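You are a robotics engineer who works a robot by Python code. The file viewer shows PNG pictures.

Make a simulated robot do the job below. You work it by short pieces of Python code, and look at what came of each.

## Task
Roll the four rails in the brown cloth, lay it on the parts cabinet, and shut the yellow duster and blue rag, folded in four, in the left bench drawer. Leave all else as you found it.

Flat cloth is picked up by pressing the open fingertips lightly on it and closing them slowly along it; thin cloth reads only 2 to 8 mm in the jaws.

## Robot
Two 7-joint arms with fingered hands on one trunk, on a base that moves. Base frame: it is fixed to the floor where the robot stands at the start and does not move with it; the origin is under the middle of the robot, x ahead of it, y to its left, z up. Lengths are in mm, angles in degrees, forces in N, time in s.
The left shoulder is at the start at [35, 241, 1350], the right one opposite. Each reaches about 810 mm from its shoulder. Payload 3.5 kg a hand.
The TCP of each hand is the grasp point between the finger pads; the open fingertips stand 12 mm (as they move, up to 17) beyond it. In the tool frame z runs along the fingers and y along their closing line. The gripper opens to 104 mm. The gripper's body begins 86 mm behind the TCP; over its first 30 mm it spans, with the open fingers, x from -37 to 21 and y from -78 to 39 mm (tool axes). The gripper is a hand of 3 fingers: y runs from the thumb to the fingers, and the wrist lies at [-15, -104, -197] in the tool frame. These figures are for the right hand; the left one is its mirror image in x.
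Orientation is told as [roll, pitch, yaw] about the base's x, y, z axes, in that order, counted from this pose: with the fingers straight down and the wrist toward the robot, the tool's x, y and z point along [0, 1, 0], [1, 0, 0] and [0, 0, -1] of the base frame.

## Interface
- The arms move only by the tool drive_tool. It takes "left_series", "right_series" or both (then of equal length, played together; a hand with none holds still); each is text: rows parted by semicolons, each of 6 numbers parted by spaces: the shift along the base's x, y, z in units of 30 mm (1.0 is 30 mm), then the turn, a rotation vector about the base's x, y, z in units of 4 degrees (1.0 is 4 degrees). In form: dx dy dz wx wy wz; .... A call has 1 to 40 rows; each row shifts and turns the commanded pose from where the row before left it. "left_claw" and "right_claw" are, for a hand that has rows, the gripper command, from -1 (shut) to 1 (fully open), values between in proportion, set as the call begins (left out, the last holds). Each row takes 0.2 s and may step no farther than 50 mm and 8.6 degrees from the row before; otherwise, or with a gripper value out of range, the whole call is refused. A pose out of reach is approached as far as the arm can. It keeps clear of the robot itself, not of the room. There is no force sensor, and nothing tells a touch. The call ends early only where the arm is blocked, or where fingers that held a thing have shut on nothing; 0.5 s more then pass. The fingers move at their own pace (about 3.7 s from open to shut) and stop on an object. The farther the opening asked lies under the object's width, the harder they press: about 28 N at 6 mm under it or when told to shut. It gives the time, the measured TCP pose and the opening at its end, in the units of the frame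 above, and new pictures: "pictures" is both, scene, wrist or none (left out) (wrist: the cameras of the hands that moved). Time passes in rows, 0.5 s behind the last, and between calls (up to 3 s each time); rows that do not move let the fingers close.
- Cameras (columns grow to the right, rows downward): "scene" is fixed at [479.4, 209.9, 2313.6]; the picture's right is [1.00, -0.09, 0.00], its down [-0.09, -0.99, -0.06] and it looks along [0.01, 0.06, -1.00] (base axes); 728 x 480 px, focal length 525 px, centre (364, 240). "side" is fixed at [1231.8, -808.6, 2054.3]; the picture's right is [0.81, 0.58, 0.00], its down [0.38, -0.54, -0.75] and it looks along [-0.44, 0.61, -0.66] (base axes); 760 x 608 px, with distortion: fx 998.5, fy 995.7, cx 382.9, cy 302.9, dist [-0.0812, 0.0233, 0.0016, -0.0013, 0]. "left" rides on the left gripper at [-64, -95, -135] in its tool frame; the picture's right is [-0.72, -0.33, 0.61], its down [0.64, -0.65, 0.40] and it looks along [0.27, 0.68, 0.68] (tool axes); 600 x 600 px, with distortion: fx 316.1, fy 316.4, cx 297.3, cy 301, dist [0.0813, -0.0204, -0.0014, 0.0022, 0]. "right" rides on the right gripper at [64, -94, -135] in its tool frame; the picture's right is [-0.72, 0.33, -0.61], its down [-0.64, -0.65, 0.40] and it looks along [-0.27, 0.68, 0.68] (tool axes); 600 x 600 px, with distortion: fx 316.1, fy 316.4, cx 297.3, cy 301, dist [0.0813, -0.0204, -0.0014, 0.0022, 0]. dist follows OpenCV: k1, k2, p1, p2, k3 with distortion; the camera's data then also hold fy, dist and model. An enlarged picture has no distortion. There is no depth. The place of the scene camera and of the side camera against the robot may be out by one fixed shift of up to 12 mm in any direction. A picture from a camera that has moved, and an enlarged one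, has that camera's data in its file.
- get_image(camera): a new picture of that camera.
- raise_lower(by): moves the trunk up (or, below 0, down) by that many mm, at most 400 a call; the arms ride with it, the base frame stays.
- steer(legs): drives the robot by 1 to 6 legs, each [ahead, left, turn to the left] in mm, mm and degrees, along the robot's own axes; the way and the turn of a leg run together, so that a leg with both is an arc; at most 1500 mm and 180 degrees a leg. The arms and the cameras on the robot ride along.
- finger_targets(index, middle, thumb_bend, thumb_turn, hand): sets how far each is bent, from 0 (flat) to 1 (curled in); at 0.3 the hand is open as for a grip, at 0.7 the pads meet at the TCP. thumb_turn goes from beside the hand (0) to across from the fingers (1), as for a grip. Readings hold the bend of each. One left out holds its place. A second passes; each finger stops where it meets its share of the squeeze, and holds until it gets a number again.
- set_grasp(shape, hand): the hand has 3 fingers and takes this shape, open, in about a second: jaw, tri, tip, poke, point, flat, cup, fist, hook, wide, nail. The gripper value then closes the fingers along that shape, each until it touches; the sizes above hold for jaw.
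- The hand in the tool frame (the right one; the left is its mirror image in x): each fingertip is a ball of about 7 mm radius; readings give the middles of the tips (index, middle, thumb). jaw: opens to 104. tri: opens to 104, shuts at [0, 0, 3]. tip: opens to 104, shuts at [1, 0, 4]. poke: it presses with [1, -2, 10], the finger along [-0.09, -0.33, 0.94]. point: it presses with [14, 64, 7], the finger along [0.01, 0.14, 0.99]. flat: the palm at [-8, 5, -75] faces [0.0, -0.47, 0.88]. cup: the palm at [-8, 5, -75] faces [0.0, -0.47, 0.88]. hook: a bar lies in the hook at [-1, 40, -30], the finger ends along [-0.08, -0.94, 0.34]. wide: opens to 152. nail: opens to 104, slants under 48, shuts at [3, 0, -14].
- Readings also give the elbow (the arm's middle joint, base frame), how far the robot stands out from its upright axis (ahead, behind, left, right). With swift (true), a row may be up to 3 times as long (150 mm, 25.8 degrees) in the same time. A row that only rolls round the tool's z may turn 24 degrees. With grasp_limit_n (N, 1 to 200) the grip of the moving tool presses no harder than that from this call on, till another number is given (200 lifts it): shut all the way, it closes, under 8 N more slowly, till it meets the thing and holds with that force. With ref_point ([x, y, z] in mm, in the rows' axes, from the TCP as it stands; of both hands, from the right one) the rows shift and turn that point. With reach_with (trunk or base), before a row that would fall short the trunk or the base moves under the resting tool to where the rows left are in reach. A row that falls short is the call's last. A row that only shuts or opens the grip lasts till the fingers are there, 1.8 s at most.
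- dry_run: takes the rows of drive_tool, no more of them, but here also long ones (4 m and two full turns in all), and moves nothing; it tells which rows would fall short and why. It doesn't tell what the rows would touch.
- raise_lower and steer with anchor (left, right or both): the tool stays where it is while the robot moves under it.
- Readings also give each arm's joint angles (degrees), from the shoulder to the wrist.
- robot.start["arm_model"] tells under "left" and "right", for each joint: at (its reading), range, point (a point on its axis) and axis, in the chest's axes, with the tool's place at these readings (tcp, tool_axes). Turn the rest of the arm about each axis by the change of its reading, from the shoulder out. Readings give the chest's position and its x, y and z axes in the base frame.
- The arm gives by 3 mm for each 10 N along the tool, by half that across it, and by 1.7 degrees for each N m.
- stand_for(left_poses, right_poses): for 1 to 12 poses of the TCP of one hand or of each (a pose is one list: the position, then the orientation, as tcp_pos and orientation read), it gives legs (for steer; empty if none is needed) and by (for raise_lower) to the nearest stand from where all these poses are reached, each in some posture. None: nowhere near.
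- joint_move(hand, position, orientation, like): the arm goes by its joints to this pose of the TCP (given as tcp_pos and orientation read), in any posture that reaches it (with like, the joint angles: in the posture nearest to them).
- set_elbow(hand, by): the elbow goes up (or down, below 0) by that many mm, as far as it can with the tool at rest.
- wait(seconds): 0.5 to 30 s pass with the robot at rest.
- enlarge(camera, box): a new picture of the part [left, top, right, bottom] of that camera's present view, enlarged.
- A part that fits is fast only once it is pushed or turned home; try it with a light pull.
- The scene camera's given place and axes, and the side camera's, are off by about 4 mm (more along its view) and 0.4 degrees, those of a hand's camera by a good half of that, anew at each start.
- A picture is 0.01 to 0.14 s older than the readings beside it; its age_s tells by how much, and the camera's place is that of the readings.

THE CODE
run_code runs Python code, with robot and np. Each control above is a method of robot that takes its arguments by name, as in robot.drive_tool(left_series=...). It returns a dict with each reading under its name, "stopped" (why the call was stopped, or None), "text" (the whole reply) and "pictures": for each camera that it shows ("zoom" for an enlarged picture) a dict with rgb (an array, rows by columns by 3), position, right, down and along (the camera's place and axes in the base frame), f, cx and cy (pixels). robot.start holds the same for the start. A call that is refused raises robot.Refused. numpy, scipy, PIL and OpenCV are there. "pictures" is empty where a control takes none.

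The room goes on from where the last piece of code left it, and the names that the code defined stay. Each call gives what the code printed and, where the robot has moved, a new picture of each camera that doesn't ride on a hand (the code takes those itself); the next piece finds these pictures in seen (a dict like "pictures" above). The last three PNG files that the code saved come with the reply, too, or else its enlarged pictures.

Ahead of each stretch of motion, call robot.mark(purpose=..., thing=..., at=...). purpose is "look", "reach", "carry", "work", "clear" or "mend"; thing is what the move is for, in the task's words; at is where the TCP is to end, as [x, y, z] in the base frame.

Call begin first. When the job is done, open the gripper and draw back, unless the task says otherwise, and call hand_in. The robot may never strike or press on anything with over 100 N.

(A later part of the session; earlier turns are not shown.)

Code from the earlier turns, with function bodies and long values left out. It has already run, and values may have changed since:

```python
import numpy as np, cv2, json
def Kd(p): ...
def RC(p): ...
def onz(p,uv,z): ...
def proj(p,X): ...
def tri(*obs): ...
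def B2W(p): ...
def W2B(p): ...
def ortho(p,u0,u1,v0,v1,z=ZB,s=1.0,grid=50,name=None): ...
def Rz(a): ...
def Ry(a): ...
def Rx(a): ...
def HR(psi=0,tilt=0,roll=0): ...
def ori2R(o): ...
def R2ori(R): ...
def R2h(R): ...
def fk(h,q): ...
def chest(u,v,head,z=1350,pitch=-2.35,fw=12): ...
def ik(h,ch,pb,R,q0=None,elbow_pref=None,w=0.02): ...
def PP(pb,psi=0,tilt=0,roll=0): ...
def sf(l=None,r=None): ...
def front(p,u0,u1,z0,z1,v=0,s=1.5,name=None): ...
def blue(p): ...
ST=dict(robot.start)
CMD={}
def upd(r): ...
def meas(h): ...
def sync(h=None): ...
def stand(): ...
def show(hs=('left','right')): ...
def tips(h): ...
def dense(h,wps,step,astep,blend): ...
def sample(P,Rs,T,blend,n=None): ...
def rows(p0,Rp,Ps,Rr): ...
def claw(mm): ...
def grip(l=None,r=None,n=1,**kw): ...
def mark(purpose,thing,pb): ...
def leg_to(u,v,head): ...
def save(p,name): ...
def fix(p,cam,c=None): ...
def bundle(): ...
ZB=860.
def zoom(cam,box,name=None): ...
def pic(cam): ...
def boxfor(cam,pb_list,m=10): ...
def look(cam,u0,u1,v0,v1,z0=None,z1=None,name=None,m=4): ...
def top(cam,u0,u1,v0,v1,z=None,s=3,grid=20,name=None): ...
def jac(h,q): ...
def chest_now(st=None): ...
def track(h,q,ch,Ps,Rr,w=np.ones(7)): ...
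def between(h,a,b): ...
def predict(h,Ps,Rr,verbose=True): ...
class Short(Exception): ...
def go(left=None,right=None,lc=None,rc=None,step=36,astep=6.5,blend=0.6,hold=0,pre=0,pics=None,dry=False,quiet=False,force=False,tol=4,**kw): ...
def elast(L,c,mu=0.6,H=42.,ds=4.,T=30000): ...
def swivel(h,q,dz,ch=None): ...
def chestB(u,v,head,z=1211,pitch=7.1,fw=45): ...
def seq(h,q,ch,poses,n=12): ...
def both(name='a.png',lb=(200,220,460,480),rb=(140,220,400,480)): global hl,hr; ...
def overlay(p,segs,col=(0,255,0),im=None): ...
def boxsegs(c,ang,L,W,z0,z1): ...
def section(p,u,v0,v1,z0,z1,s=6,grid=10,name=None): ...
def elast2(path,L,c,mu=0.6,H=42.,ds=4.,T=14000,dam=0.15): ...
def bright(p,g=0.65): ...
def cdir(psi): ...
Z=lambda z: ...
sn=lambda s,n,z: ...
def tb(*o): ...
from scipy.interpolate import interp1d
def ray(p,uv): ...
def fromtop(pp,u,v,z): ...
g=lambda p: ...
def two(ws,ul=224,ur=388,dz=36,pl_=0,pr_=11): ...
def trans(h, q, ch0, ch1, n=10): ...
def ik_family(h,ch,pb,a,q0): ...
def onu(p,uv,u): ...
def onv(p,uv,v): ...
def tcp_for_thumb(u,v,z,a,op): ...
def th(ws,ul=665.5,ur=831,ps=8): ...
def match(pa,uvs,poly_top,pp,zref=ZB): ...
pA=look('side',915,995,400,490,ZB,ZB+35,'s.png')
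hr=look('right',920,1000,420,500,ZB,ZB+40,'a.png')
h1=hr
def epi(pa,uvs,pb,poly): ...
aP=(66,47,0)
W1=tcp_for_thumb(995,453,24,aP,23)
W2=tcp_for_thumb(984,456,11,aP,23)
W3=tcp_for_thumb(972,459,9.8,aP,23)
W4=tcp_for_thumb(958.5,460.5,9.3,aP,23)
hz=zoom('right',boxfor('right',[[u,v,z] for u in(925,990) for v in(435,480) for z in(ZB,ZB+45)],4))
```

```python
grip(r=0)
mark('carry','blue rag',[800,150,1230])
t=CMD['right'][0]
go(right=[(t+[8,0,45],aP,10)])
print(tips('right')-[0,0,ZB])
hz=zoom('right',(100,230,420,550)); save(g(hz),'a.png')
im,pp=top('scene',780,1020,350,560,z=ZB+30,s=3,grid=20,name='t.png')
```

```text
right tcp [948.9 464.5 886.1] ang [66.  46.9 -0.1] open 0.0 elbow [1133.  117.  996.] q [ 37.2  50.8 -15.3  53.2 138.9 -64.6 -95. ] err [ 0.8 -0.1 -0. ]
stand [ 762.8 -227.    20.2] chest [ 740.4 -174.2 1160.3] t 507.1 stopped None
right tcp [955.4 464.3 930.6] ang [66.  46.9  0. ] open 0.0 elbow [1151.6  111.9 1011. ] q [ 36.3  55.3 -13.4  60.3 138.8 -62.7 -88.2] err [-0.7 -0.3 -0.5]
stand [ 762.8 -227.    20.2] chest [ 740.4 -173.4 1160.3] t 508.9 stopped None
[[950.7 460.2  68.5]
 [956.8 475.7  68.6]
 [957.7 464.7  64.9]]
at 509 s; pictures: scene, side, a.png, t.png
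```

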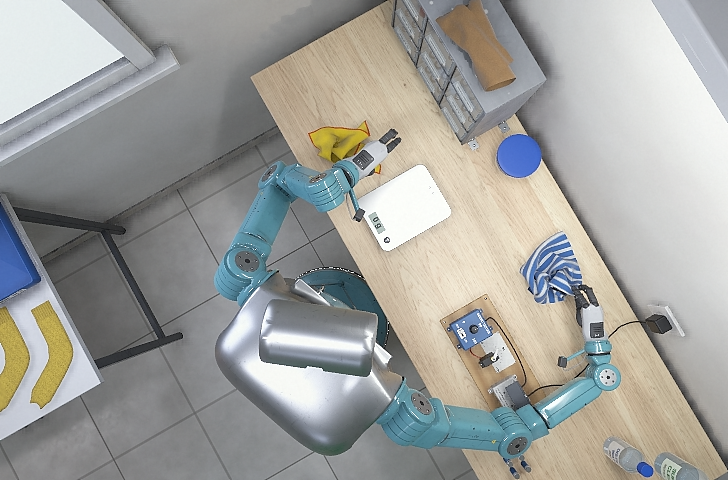

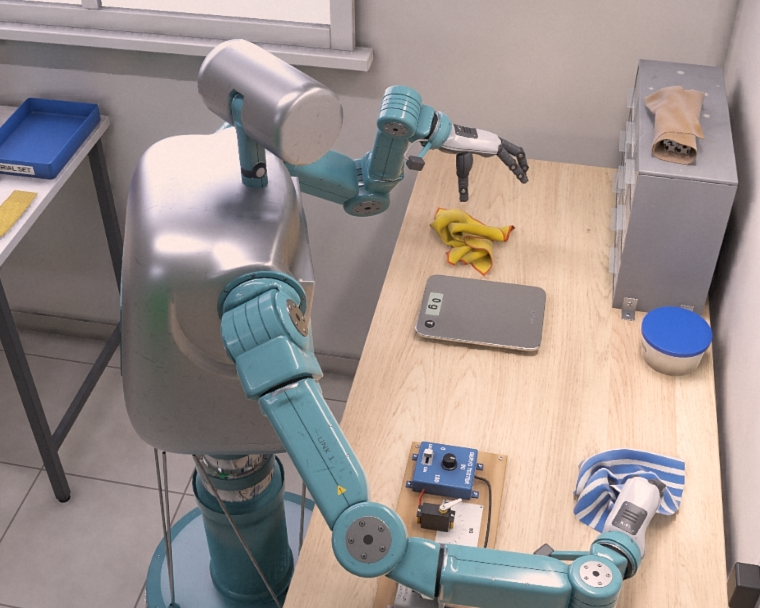

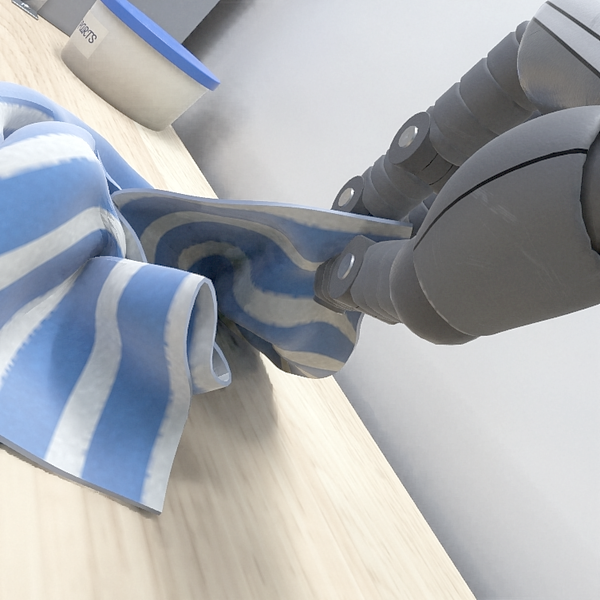

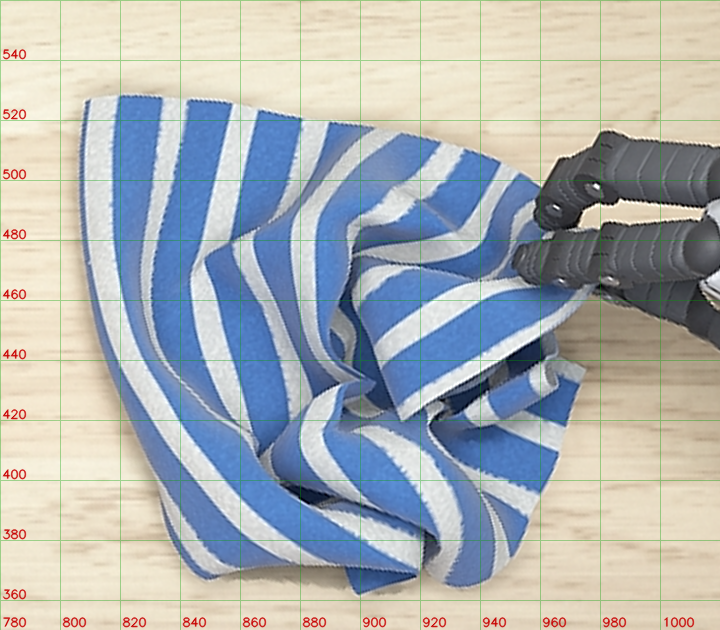

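```python
Rr=[([915,440,1050],(52,47,0),30),([840,390,1215],(32,47,0),30),([800,270,1255],(20,45,0),30)]
go(right=Rr,dry=True)
q=np.array(ST['right_joint angles']); ch=chest_now()
seq('right',q,ch,[(str(i),p,a) for i,(p,a,s) in enumerate(Rr)])
```

```text
17 rows: ['right hand would fall short: row 16 (row 16: joint 4 at its end (1 is at the shoulder); short by 7.0 mm and 1.0 degrees; the last pose is in reach with the trunk moved by -50.0 mm; with reach_with the robot looks for a place from which the rows are in reach)']
right pred elbow end [1078.9  206.6 1172.6] leftmost [1078.9  206.6 1172.6] lowest z 1013 q end [  97.6   47.   -36.2  142.7   44.1 -110.1   61.2] err 7.0
right 0 q [ 20.2  76.9  -8.2 100.3 139.2 -22.4 -61.6] elbow [1219.2   69.4 1091.1] min u 1159 wrist [1094.2  319.3 1108.2] err 0.0
right 1 q [ 67.3  70.5 -26.1 127.4  47.8 -56.1  44. ] elbow [1183.6  128.5 1118.7] min u 1184 wrist [ 967.   215.2 1273.2] err 0.1
right 2 q [  97.2   47.4  -36.1  143.6   43.8 -110.1   61.7] elbow [1080.5  206.  1171.2] min u 1081 wrist [ 885.5   77.9 1325.7] err 4.3
at 509 s; pictures: scene, side
```

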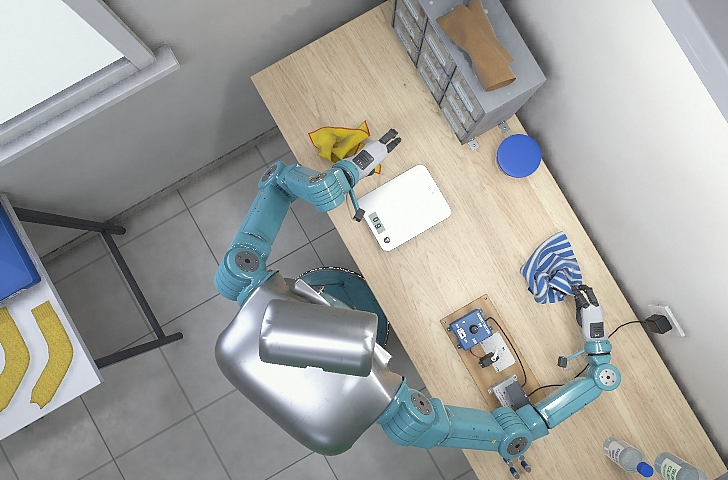

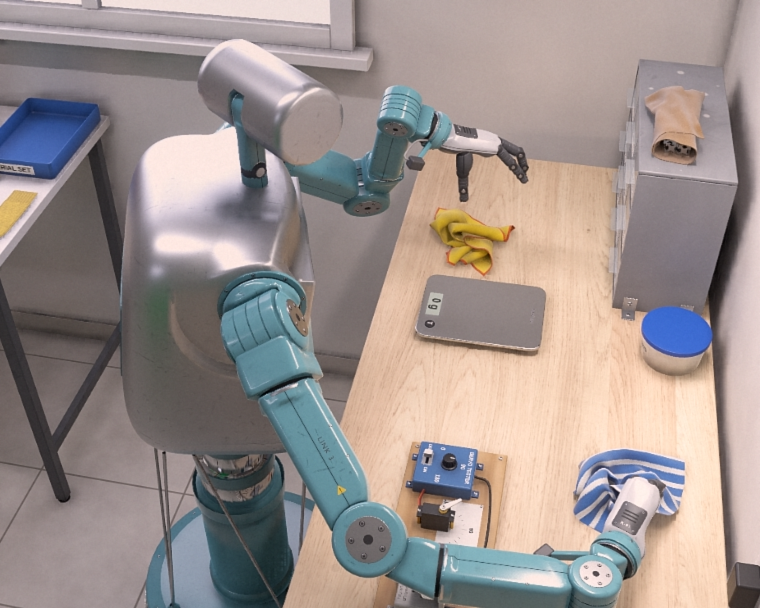

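```python
mark('carry','blue rag',[735,355,1255])
Rr=[([915,445,1050],(52,47,0),28),([830,415,1200],(35,47,0),28),([735,355,1255],(30,45,0),24)]
if go(right=Rr,dry=True):
    go(right=Rr)
    ps=look('side',660,810,280,430,880,1270,'s.png')
    hr=pic('right'); hl=pic('left'); save(np.hstack([hl['rgb'],hr['rgb']]),'a.png')
```

```text
18 rows: ['every row is in reach']
right pred elbow end [1073.7  209.1 1149.2] leftmost [1073.7  209.1 1149.2] lowest z 1013 q end [ 92.2  46.5 -43.4 125.9  38.  -82.8  52.3] err 0.2
right tcp [ 734.4  354.8 1253.6] ang [30.1 45.1 -0. ] open 0.0 elbow [1065.7  210.9 1138. ] q [ 88.9  44.5 -39.9 126.2  36.6 -84.3  50. ] err [-0.6 -0.2 -1.4]
stand [ 762.8 -227.    20.2] chest [ 740.4 -173.8 1161.8] t 513.0 stopped None
at 514 s; pictures: scene, side, s.png, a.png
```

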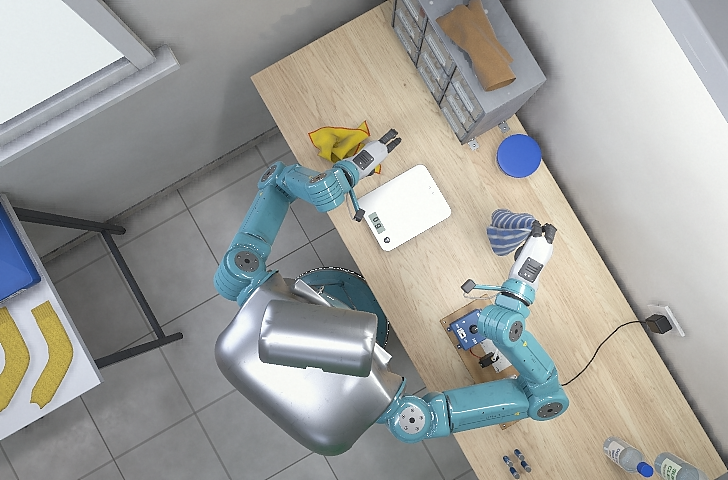

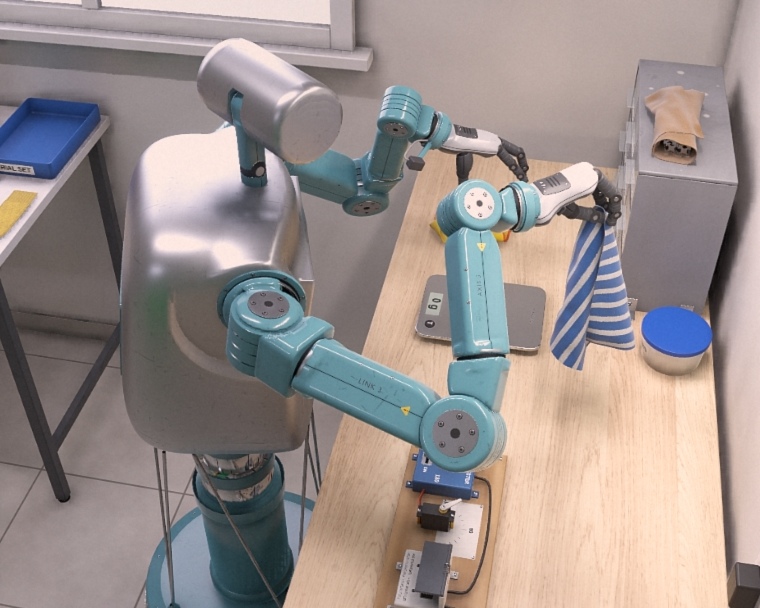

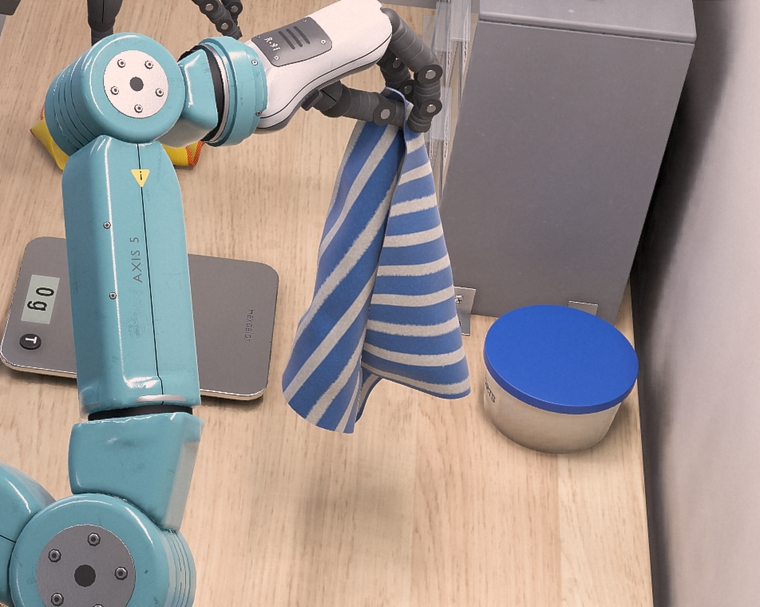

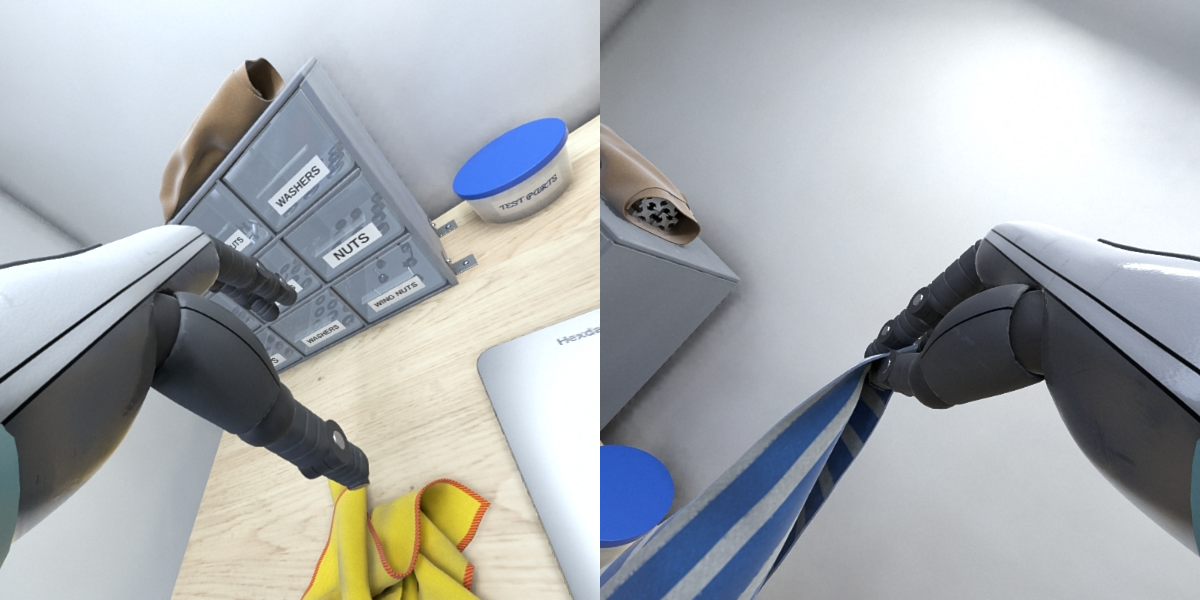

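```python
mark('reach','left bench drawer',[445,12,760])
r=robot.steer(legs=[leg_to(680,-478,0)[0]]); upd(r); sync(); show(); print(r['stopped'])
ps=look('side',100,800,-10,60,640,870,'s.png')
hl=pic('left'); hr=pic('right'); save(np.hstack([hl['rgb'],hr['rgb']]),'a.png')
```

```text
left tcp [ 488.1   18.9 1060.7] ang [-2.6 19.9  0. ] open 94.4 elbow [ 328.1 -189.5  971. ] q [  52.9   21.9  -20.5  137.5   19.  -114.1   32.6] err [0. 0. 0.]
right tcp [ 848.5   77.8 1253.8] ang [10.1 45.1  0. ] open 0.0 elbow [1111.1 -170.4 1138. ] q [ 88.9  44.5 -39.9 126.2  36.6 -84.1  50. ] err [0. 0. 0.]
stand [ 674.9 -478.5    0.6] chest [ 673.5 -421.  1161.8] t 516.6 stopped None
None
at 518 s; pictures: scene, side, s.png, a.png
```

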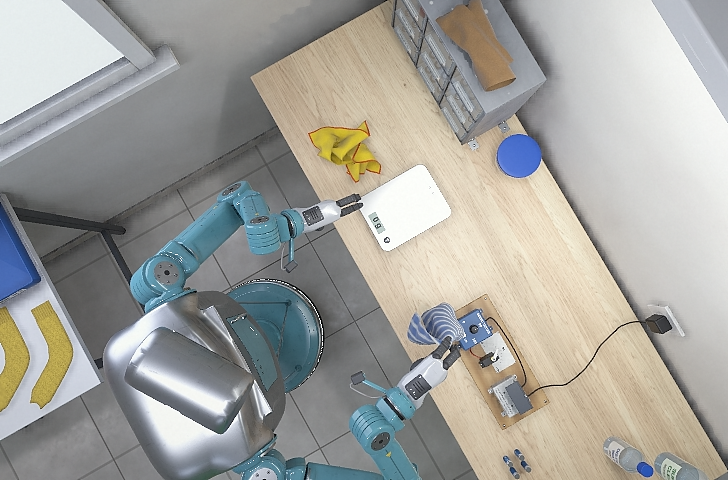

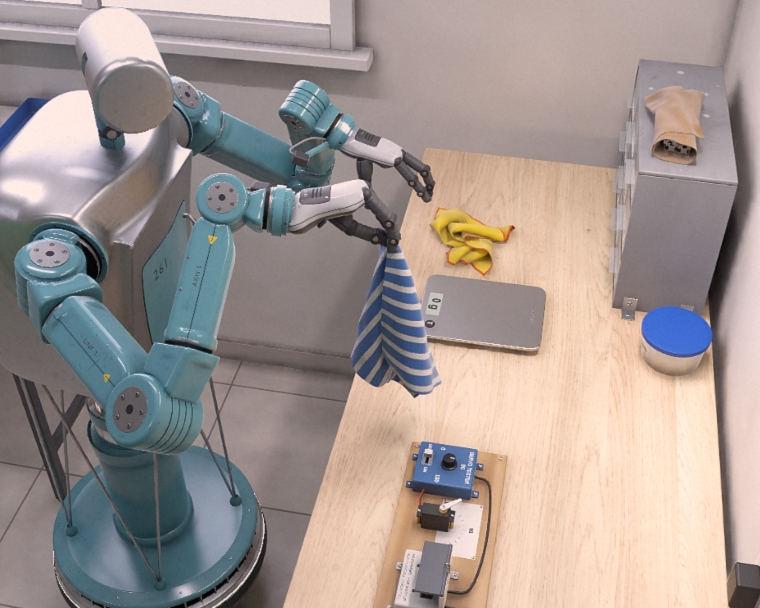

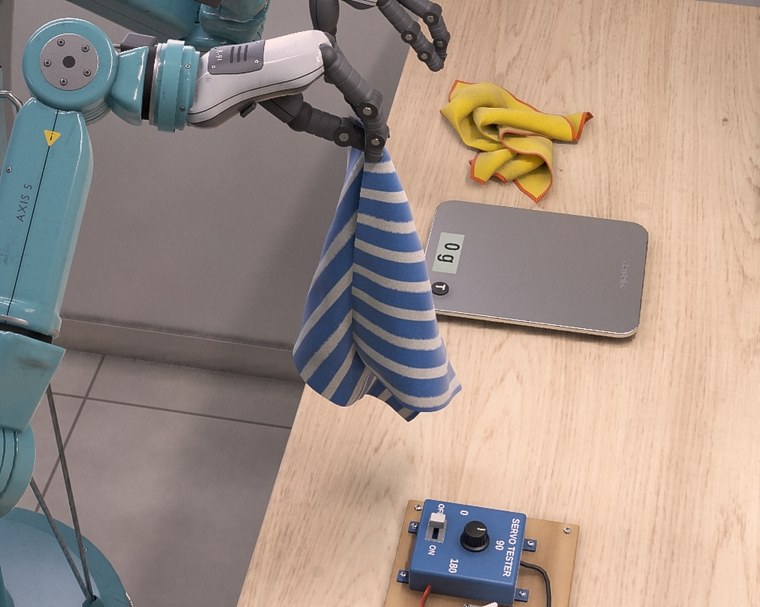

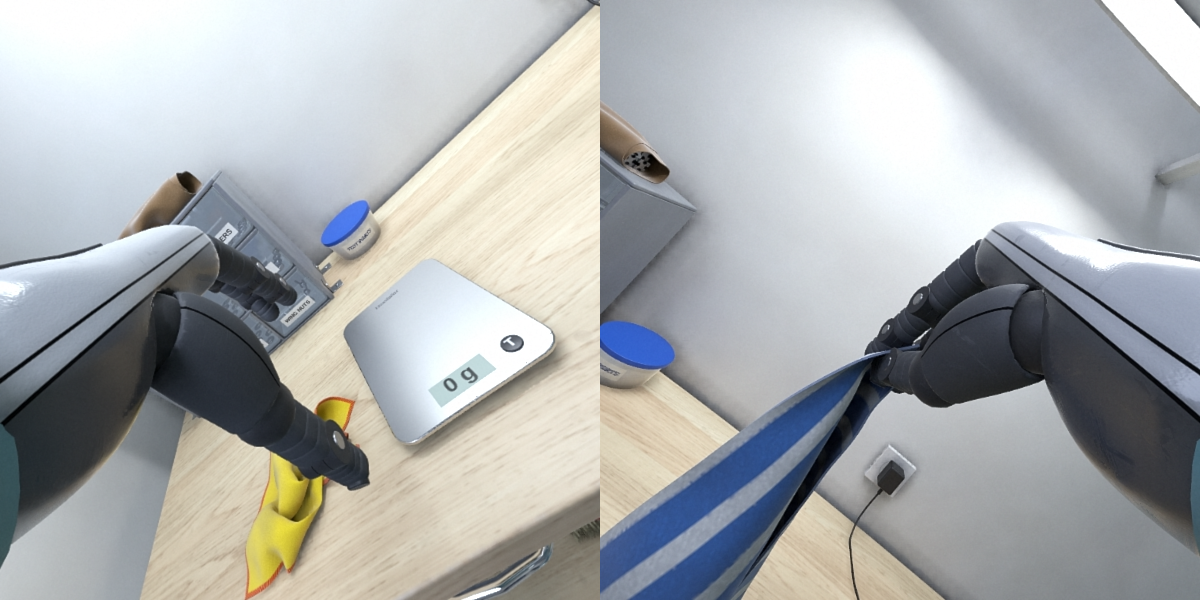

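```python
h0=zoom('left',(420,480,600,600)); save(g(h0),'a.png')
for h in CMD: CMD[h]=(CMD[h][0]+[0,0,0.6],CMD[h][1])
q=np.array(ST['left_joint angles']); ch=chest_now()
seq('left',q,ch,[('a',[465,-70,960],(0,45,0)),('b',[447,-95,800],(0,75,0)),('pre',[445,-60,762],(0,84,0)),('grip',[445,8,762],(0,84,0)),('half',[445,-130,762],(0,84,0)),('open',[445,-270,762],(0,84,0))])
go(left=[([465,-70,960],(0,45,0)),([447,-95,800],(0,75,0)),([445,-60,762],(0,84,0)),([445,8,762],(0,84,0)),([445,-270,762],(0,84,0))],dry=True)
```

```text
left a q [  73.9   55.6 -119.1  140.9  -45.   -95.9  107.2] elbow [ 197.1 -238.1 1063.5] min u 194 wrist [ 458.1 -250.   963.2] err 75.8
left b q [  45.8   42.4 -123.3   99.7  -83.1 -114.4  127.3] elbow [ 246.5 -275.3  956.6] min u 190 wrist [ 432.  -312.5  750.3] err 43.7
left pre q [  39.7   32.8 -115.5   73.8  -83.3 -114.8  140.5] elbow [ 290.2 -279.9  921.2] min u 250 wrist [ 430.  -267.2  679. ] err 0.1
left grip q [  43.8   29.2 -112.4   64.6  -78.4 -107.2  147.1] elbow [ 308.1 -257.   924.1] min u 291 wrist [ 430.  -199.1  679. ] err 0.1
left half q [  26.6   37.1 -105.3   79.1  -97.4 -114.9  135. ] elbow [ 272.7 -335.4  910.4] min u 273 wrist [ 430.  -337.1  678.9] err 0.2
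left open q [  -4.5   37.7  -81.4   78.6 -122.7 -115.   134.5] elbow [ 271.4 -461.8  909. ] min u 266 wrist [ 430.  -477.1  678.9] err 0.3
22 rows: ['left hand would fall short: row 2, 3, 4, 5, 6, 7, 8, 9, 10, 16, 17, 18, 19, 20, 21, 22 (row 2: joint 4 at its end (1 is at the shoulder); short by 15.0 mm and 3.0 degrees; another posture of the arm reaches the last pose; with reach_with the robot looks for a place from which the rows are in reach)']
left pred elbow end [ 271.3 -462.   909.2] leftmost [ 180.3 -366.   995.3] lowest z 896 q end [  -4.6   37.7  -81.3   78.7 -122.8 -114.9  134.5] err 80.0
at 522 s; pictures: scene, side, a.png
```

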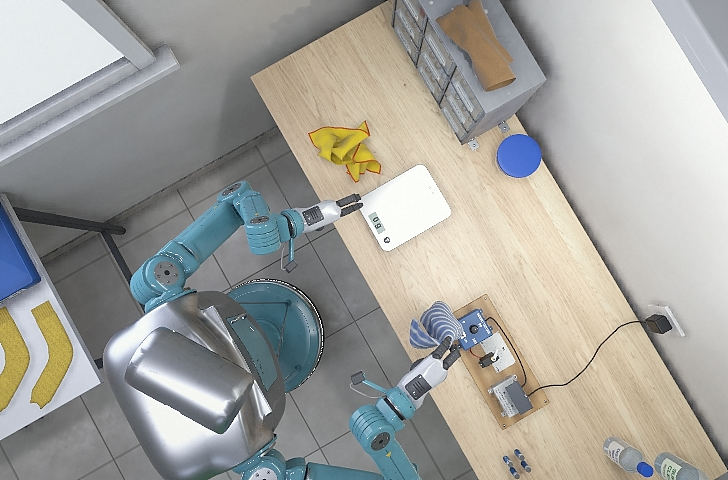

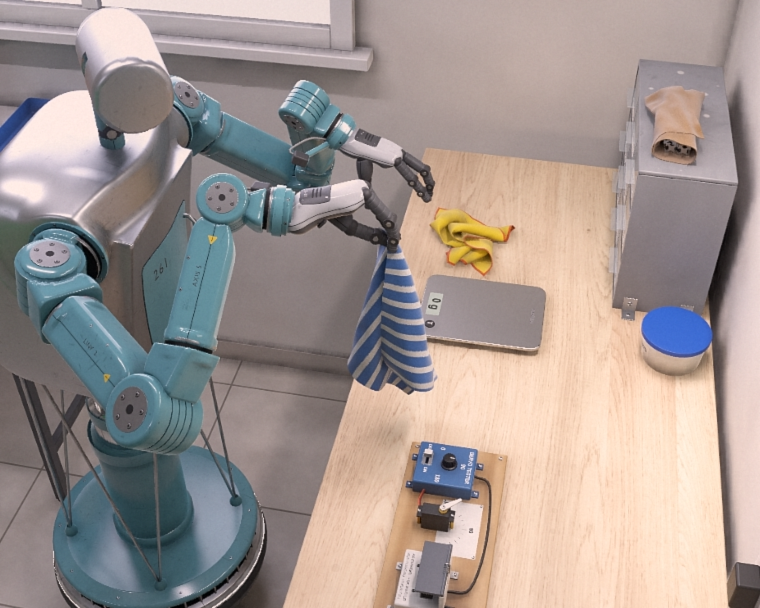

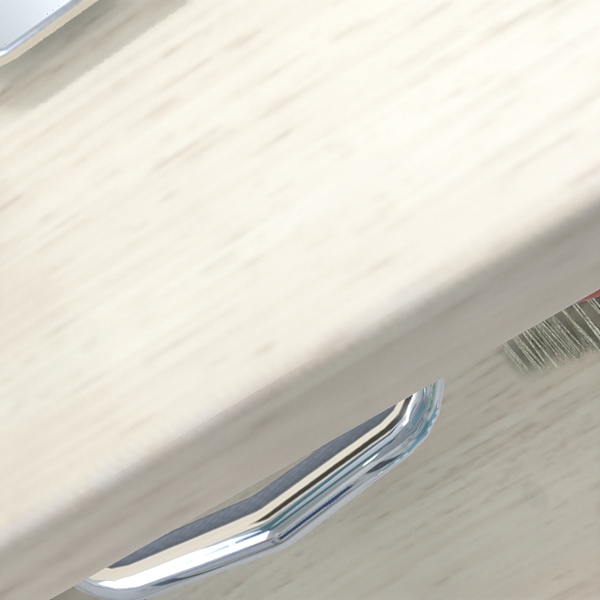

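```python
q=np.array(ST['left_joint angles']); ch=chest_now()
aH=(-180,-86,0)
P=[('a',[470,-30,985],(-45,10,20)),('b',[455,-70,880],(-90,0,50)),('c',[448,-80,800],(-135,-45,60)),('pre',[445,-60,762],aH),('grip',[445,8,762],aH),('half',[445,-130,762],aH),('open',[445,-270,762],aH)]
for nm,p,a in P: 
    R=HR(*a); print(nm,'z',(W2B(R[:,2])-W2B(np.zeros(3))).round(2),'y',(W2B(R[:,1])-W2B(np.zeros(3))).round(2))
seq('left',q,ch,P)
go(left=[(p,a) for n,p,a in P],dry=True)
```

```text
a z [-0.1  0.4 -0.9] y [0.7 0.7 0.2]
b z [-0.   0.8 -0.6] y [1. 0. 0.]
c z [ 0.4  0.9 -0.3] y [ 0.5 -0.5 -0.7]
pre z [ 0.   1.  -0.1] y [ 0.  -0.1 -1. ]
grip z [ 0.   1.  -0.1] y [ 0.  -0.1 -1. ]
half z [ 0.   1.  -0.1] y [ 0.  -0.1 -1. ]
open z [ 0.   1.  -0.1] y [ 0.  -0.1 -1. ]
left a q [ 35.5  38.8 -13.9 142.9  44.  -93.6  -0.1] elbow [ 248.5 -274.   955.6] min u 248 wrist [ 411.6 -163.7 1154.5] err 0.0
left b q [ -0.9  74.8 -20.1 140.5  38.6 -25.6 -42.3] elbow [ 144.3 -394.2 1066.8] min u 144 wrist [ 350.6 -211.4 1018.3] err 6.6
left c q [  24.    76.4  -56.5  128.3   56.3  -23.7 -126.2] elbow [ 145.1 -365.8 1071.3] min u 141 wrist [ 336.1 -199.1  952.7] err 0.1
left pre q [   7.3   47.   -53.2  125.1  -22.7  -63.8 -105.7] elbow [ 227.7 -395.4  935.7] min u 148 wrist [ 460.  -249.4  879.9] err 0.0
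left grip q [  17.7   42.9  -52.1  115.9  -13.   -60.8 -111.2] elbow [ 243.9 -353.   927. ] min u 229 wrist [ 460.  -181.4  880. ] err 0.1
left half q [ -3.7  50.5 -55.7 131.4 -35.1 -66.1 -99.5] elbow [ 215.6 -436.6  950.1] min u 216 wrist [ 460.  -319.4  880.2] err 0.3
left open q [-24.3  53.9 -64.7 132.8 -64.7 -70.6 -84.5] elbow [ 205.2 -504.8  986.5] min u 205 wrist [ 460.  -459.4  879.9] err 0.0
44 rows: ['left hand would fall short: row 9, 10, 12 (row 9: joint 4 at its end (1 is at the shoulder); short by 16.0 mm and 7.0 degrees; another posture of the arm reaches the last pose; with reach_with the robot looks for a place from which the rows are in reach)']
left pred elbow end [ 208.1 -514.6  988.9] leftmost [ 141.5 -381.6 1078.2] lowest z 925 q end [-27.5  52.9 -61.1 132.9 -65.2 -68.5 -85.5] err 7.6
at 525 s; pictures: scene, side
```

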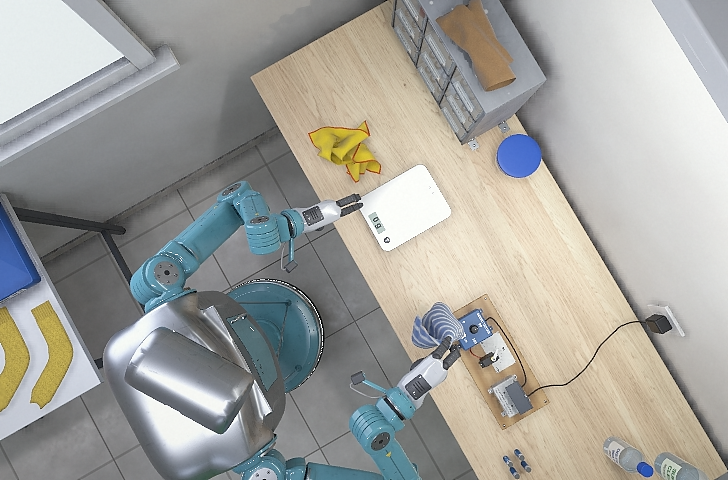

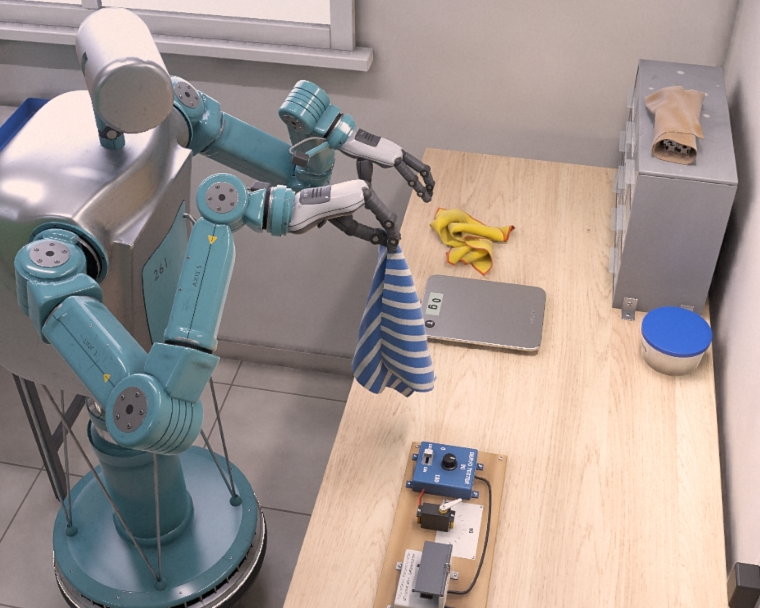

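```python
def hand_spheres(h,op):
    o=op/2
    Sx=np.array([(6,o+7,4,7.5),(-11,o+7,4,7.5),(0,-o-8,3,7.5),(6,o*.85+18,-14,10),(6,o*.65+29,-38,11),(-13,o*.85+22,-16,10),(-17,o*.65+36,-42,11),(0,-o*.9-15,-14,10),(0,-o*.5-32,-55,17),(-5,18,-90,25),(-8,-20,-105,30),(-10,-55,-130,35),(-15,-80,-160,42),(-15,-104,-197,50),(69,-104,-146,24)],float)
    if h=='left': Sx[:,0]*=-1
    return Sx
SPN=['index','middle','thumb','ik1','ik2','mk1','mk2','tk','tbase','palm1','palm2','palm3','cuff','wrist','camera']
BOX={'slab':((-2,-8,822),(1700,595,860)),'scale':((450,75,860),(622,295,882)),'board':((855,113,860),(1200,265,870)),'tester':((875,125,860),(965,222,925)),'cabinet':((60,402,860),(462,575,1160))}
def RBm(R): return np.array([W2B(R[:,i])-W2B(np.zeros(3)) for i in range(3)]).T
def sph_b(h,p,R,op):
    Sx=hand_spheres(h,op); return np.array(p)+Sx[:,:3]@RBm(R).T,Sx[:,3]
def clear(h,way,op,boxes=None,skip=(),blend=0.6):
    boxes=boxes or BOX
    Dn=dense(h,way,36,6.5,blend); P,Rs=sample(*Dn,blend,80); best={}
    for p,R in zip(P,Rs):
        C,rad=sph_b(h,p,R,op)
        for k,(lo,hi) in boxes.items():
            d=np.linalg.norm(np.maximum(0,np.maximum(np.array(lo)-C,C-np.array(hi))),axis=1)-rad
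            for j in skip: d[j]=1e9
            i=d.argmin()
            if k not in best or d[i]<best[k][0]: best[k]=(round(float(d[i]),1),SPN[i],np.round(p).tolist())
    print(h,{k:v for k,v in best.items() if v[0]<60})
aH=(-180,-86,0)
L=[([470,-45,965],(-20,5,5)),([455,-90,830],(-65,0,25)),([448,-100,775],(-115,-25,60)),([445,-75,762],aH)]
clear('left',L,50)
go(left=L,dry=True)
clear('left',L+[([445,12,760],aH)],40)
```

```text
left {'slab': (33.8, 'middle', [460.0, -74.0, 878.0])}
34 rows: ['every row is in reach']
left pred elbow end [ 230.7 -415.7  933.3] leftmost [ 150.6 -391.8 1049. ] lowest z 928 q end [   1.8   46.1  -49.7  126.7  -25.1  -63.1 -107.4] err 0.2
left {'slab': (17.9, 'tk', [445.0, 3.0, 760.0])}
at 526 s; pictures: scene, side
```

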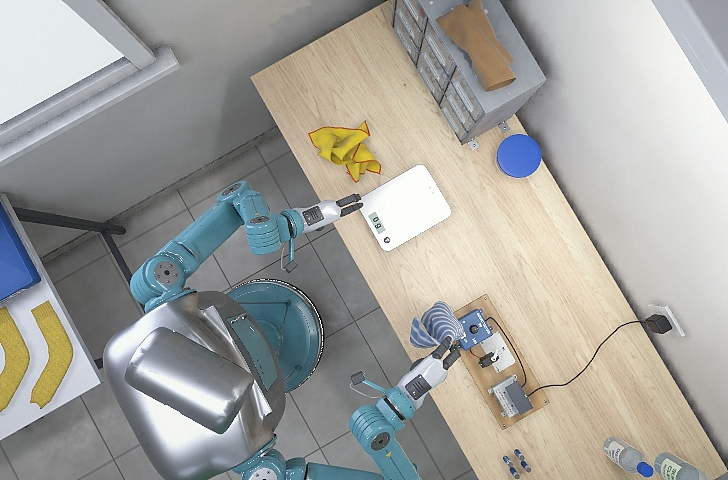

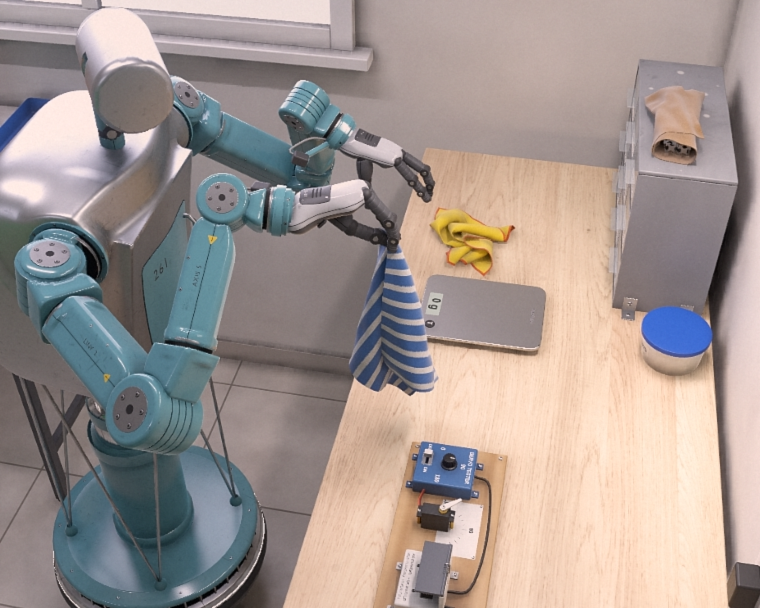

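```python
mark('reach','left bench drawer',[445,12,760])
go(left=L,lc=claw(36),astep=7.8)
h1=pic('left'); save(g(h1),'a.png')
front(h1,100,800,620,880,v=45,s=1.3,name='t.png')
```

```text
left tcp [445.5 -75.  760.8] ang [179.6 -86.1  -0.4] open 34.6 elbow [ 213.3 -371.4  953. ] q [ 15.4  51.6 -66.3 126.4 -25.3 -67.8 -96.1] err [ 0.5  0.  -1.2]
stand [ 674.7 -479.     0.6] chest [ 673.4 -421.2 1161.7] t 532.3 stopped None
at 532 s; pictures: scene, side, a.png, t.png
```

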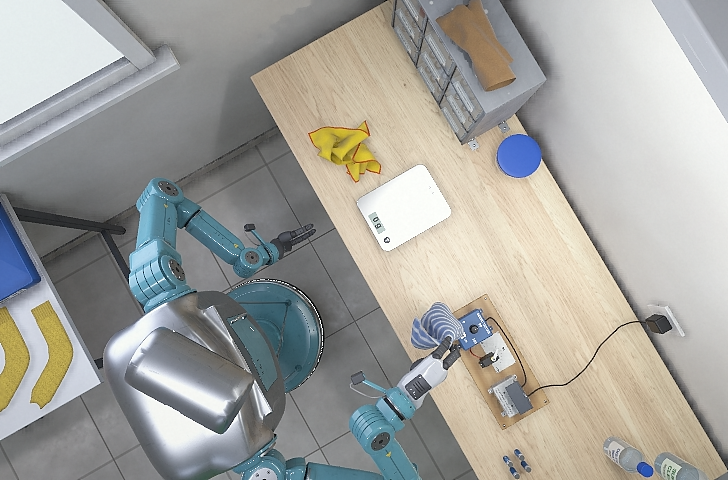

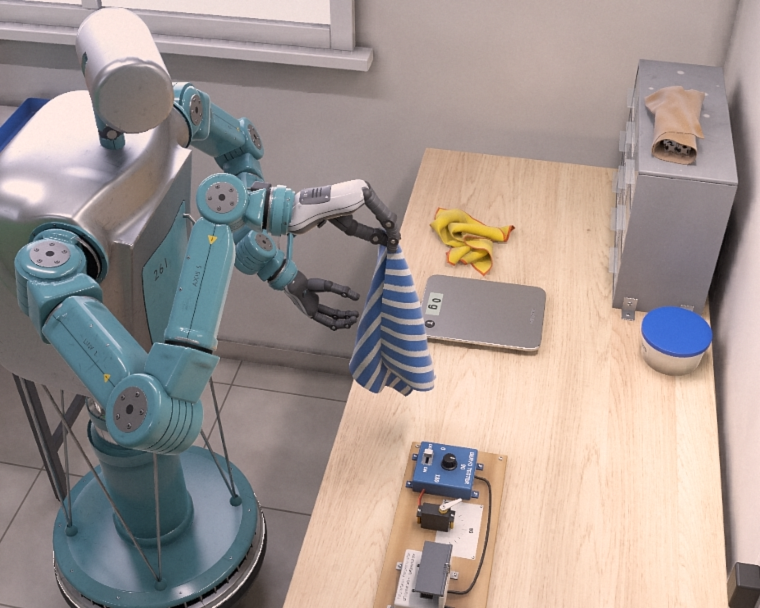

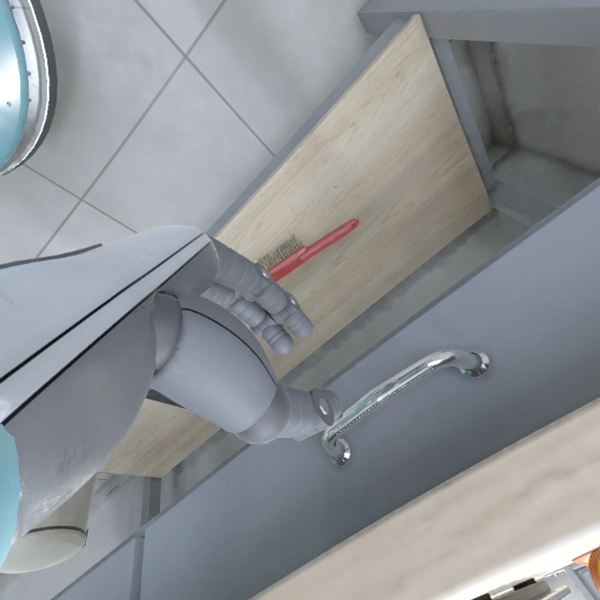

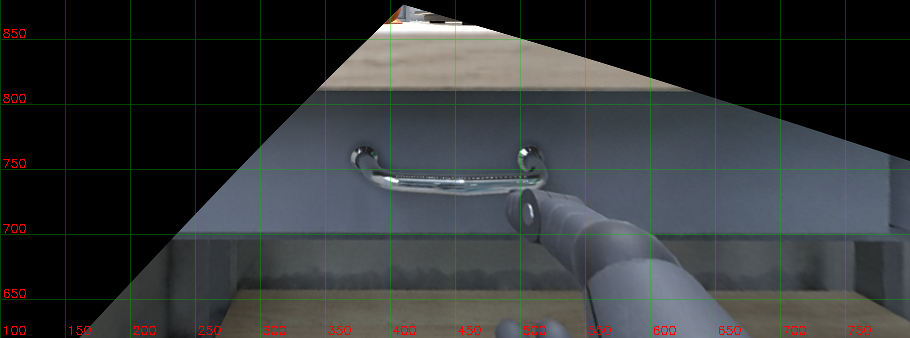

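```python
h2=zoom('left',(310,310,500,500)); save(g(h2),'a.png')
im=front(h2,360,530,715,785,v=45,s=5,name='t.png')
```

```text
at 532 s; pictures: a.png, t.png
```

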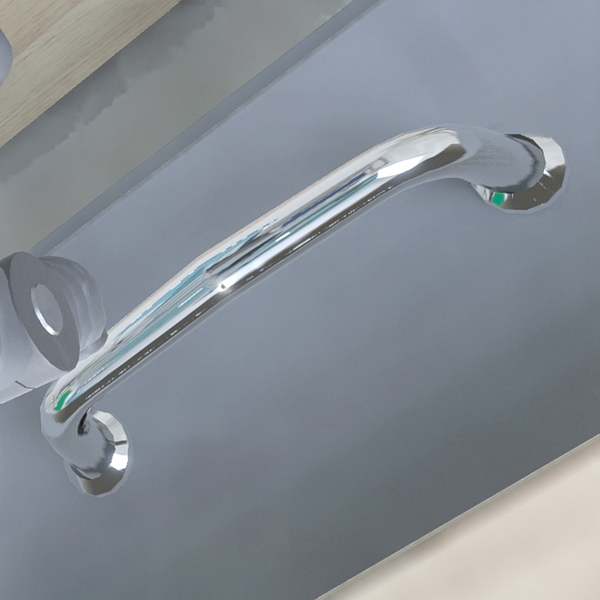

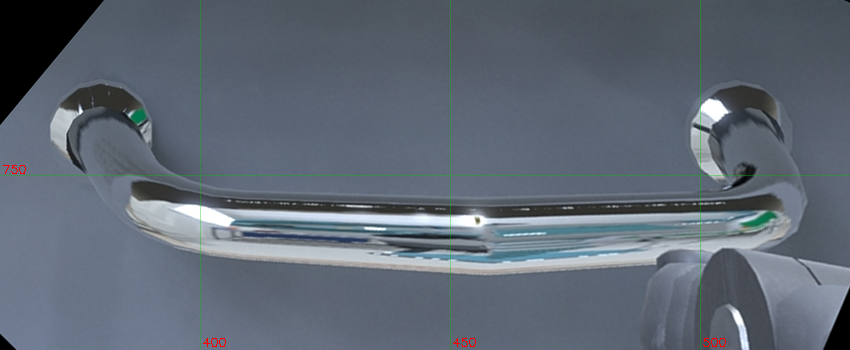

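```python
k=tb((h0,(268,528)),(h2,(210,272)))+[0,0,ZB]; print('bar middle',k)
for v in (38,42,45,48):
    a=W2B(onv(h2,(521,172),v)); b=W2B(onv(h2,(97,453),v)); print(v,a.round(1),b.round(1),np.linalg.norm(a-b).round(1))
for uv in [(160,141+0),(200,105),(320,30)]:
    print('lower edge',W2B(onv(h2,uv,45)).round(1))
for uv in [(143,537),(130,598),(598,180),(450,285)]:
    print('front',W2B(onv(h1,uv,45)).round(1))
```

```text
bar middle [442.8   5.3 757.3]
38 [ 752.8 -152.6  -97.3] [803.8 -39.4 -98.7] 124.2
42 [ 749.1 -150.9  -99. ] [ 801.   -35.8 -100.4] 126.2
45 [ 746.4 -149.7 -100.3] [ 798.9  -33.2 -101.7] 127.8
48 [ 743.6 -148.4 -101.5] [ 796.8  -30.6 -103. ] 129.3
lower edge [ 775.4  -85.2 -166.3]
lower edge [ 768.9  -99.7 -167.7]
lower edge [ 752.5 -136.  -163.1]
front [ 913.2  220.6 -152.9]
front [ 919.5  234.6 -105.6]
front [ 686.5 -282.5 -162.7]
front [ 734.5 -176.  -166. ]
at 532 s; pictures: none, as the robot has not moved
```

```python
aH=(-190,-87,0)
print((RBm(HR(*aH))).round(2))
mark('reach','left bench drawer',[443,10,758.5])
go(left=[([440,-30,759.5],aH,25),([443,10,759.3],aH,14)])
h2=zoom('left',(230,270,470,510)); save(g(h2),'a.png')
print(tips('left'))
```

```text
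[[ 1.  -0.   0.2]
 [-0.2 -0.1  1. ]
 [ 0.  -1.  -0.1]]
left tcp [443.4  10.2 758.5] ang [168.1 -87.2  -2. ] open 34.6 elbow [ 208.  -329.5  969. ] q [  27.9   52.7  -65.8  114.7  -12.3  -49.5 -104.6] err [ 0.4  0.2 -0.8]
stand [ 674.7 -479.     0.6] chest [ 673.4 -421.2 1161.7] t 534.0 stopped None
[[438.6  14.2 733.7]
 [454.5  11.4 732.9]
 [444.8  14.6 784. ]]
at 534 s; pictures: scene, side, a.png
```

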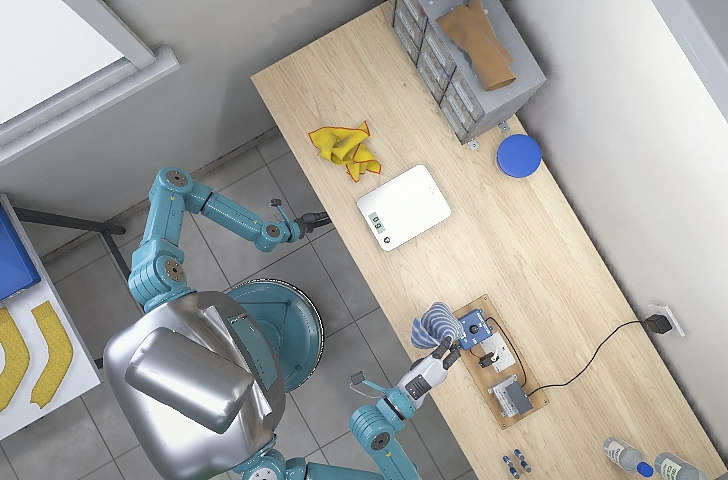

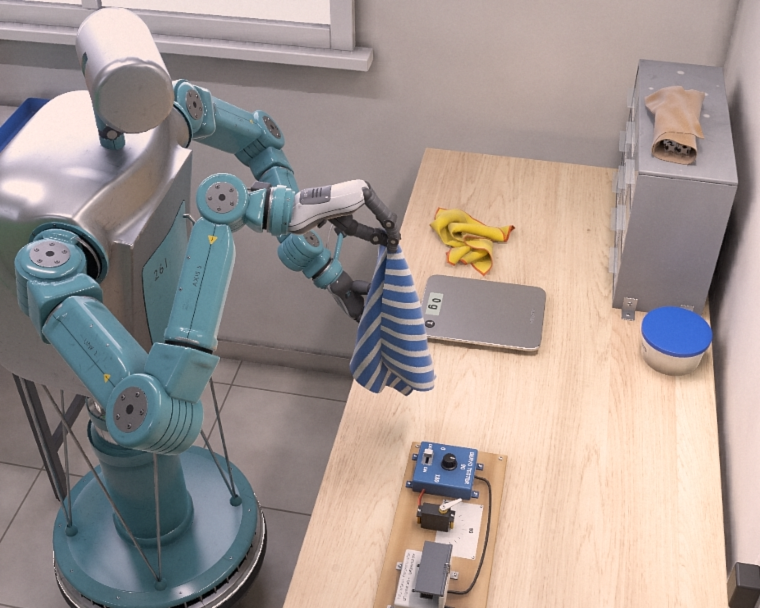

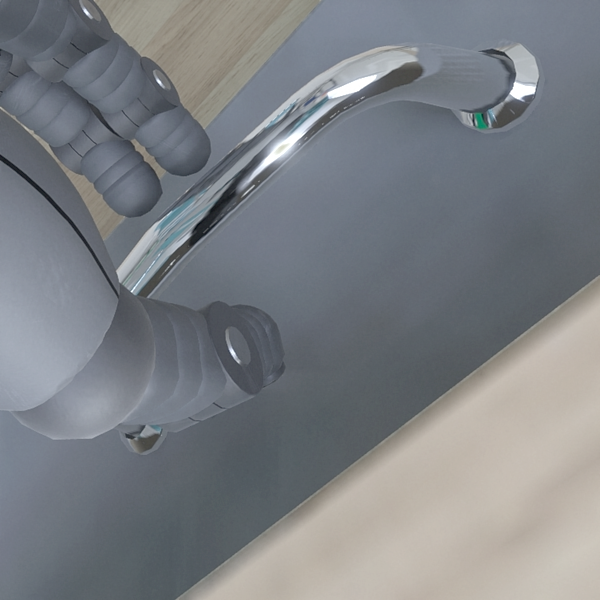

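```python
mark('work','left bench drawer',[443,-265,759])
grip(l=0,grasp_limit_n=20)
print(tips('left'))
r=go(left=[([443,-15,759.3],aH,8)])
ok=go(left=[([443,-265,759.3],aH,22)],dry=True)
h2=zoom('left',(230,270,470,510)); save(g(h2),'a.png')
```

```text
left tcp [442.7  12.2 757.9] ang [167.5 -87.2  -2.8] open 1.6 elbow [ 208.4 -328.6  969. ] q [  28.    52.6  -65.8  114.4  -12.2  -49.5 -104.7] err [-0.3  2.2 -1.4]
stand [ 674.7 -478.8    0.6] chest [ 673.3 -420.5 1161.6] t 535.9 stopped None
[[438.1  16.5 752.1]
 [453.4  13.2 749.8]
 [443.   14.4 767. ]]
left tcp [443.1 -13.4 757.9] ang [171.5 -87.2   1.2] open 1.3 elbow [ 202.3 -342.3  971. ] q [  24.4   54.4  -65.8  118.1  -16.1  -51.  -102.2] err [ 0.1  1.6 -1.4]
stand [ 672.7 -479.2    0.4] chest [ 673.5 -420.8 1161.7] t 537.2 stopped None
14 rows: ['every row is in reach']
left pred elbow end [ 177.3 -457.3 1005.1] leftmost [ 176.7 -440.6 1001.1] lowest z 973 q end [-11.6  62.9 -78.  131.9 -65.7 -67.4 -79.4] err 0.1
at 538 s; pictures: scene, side, a.png
```

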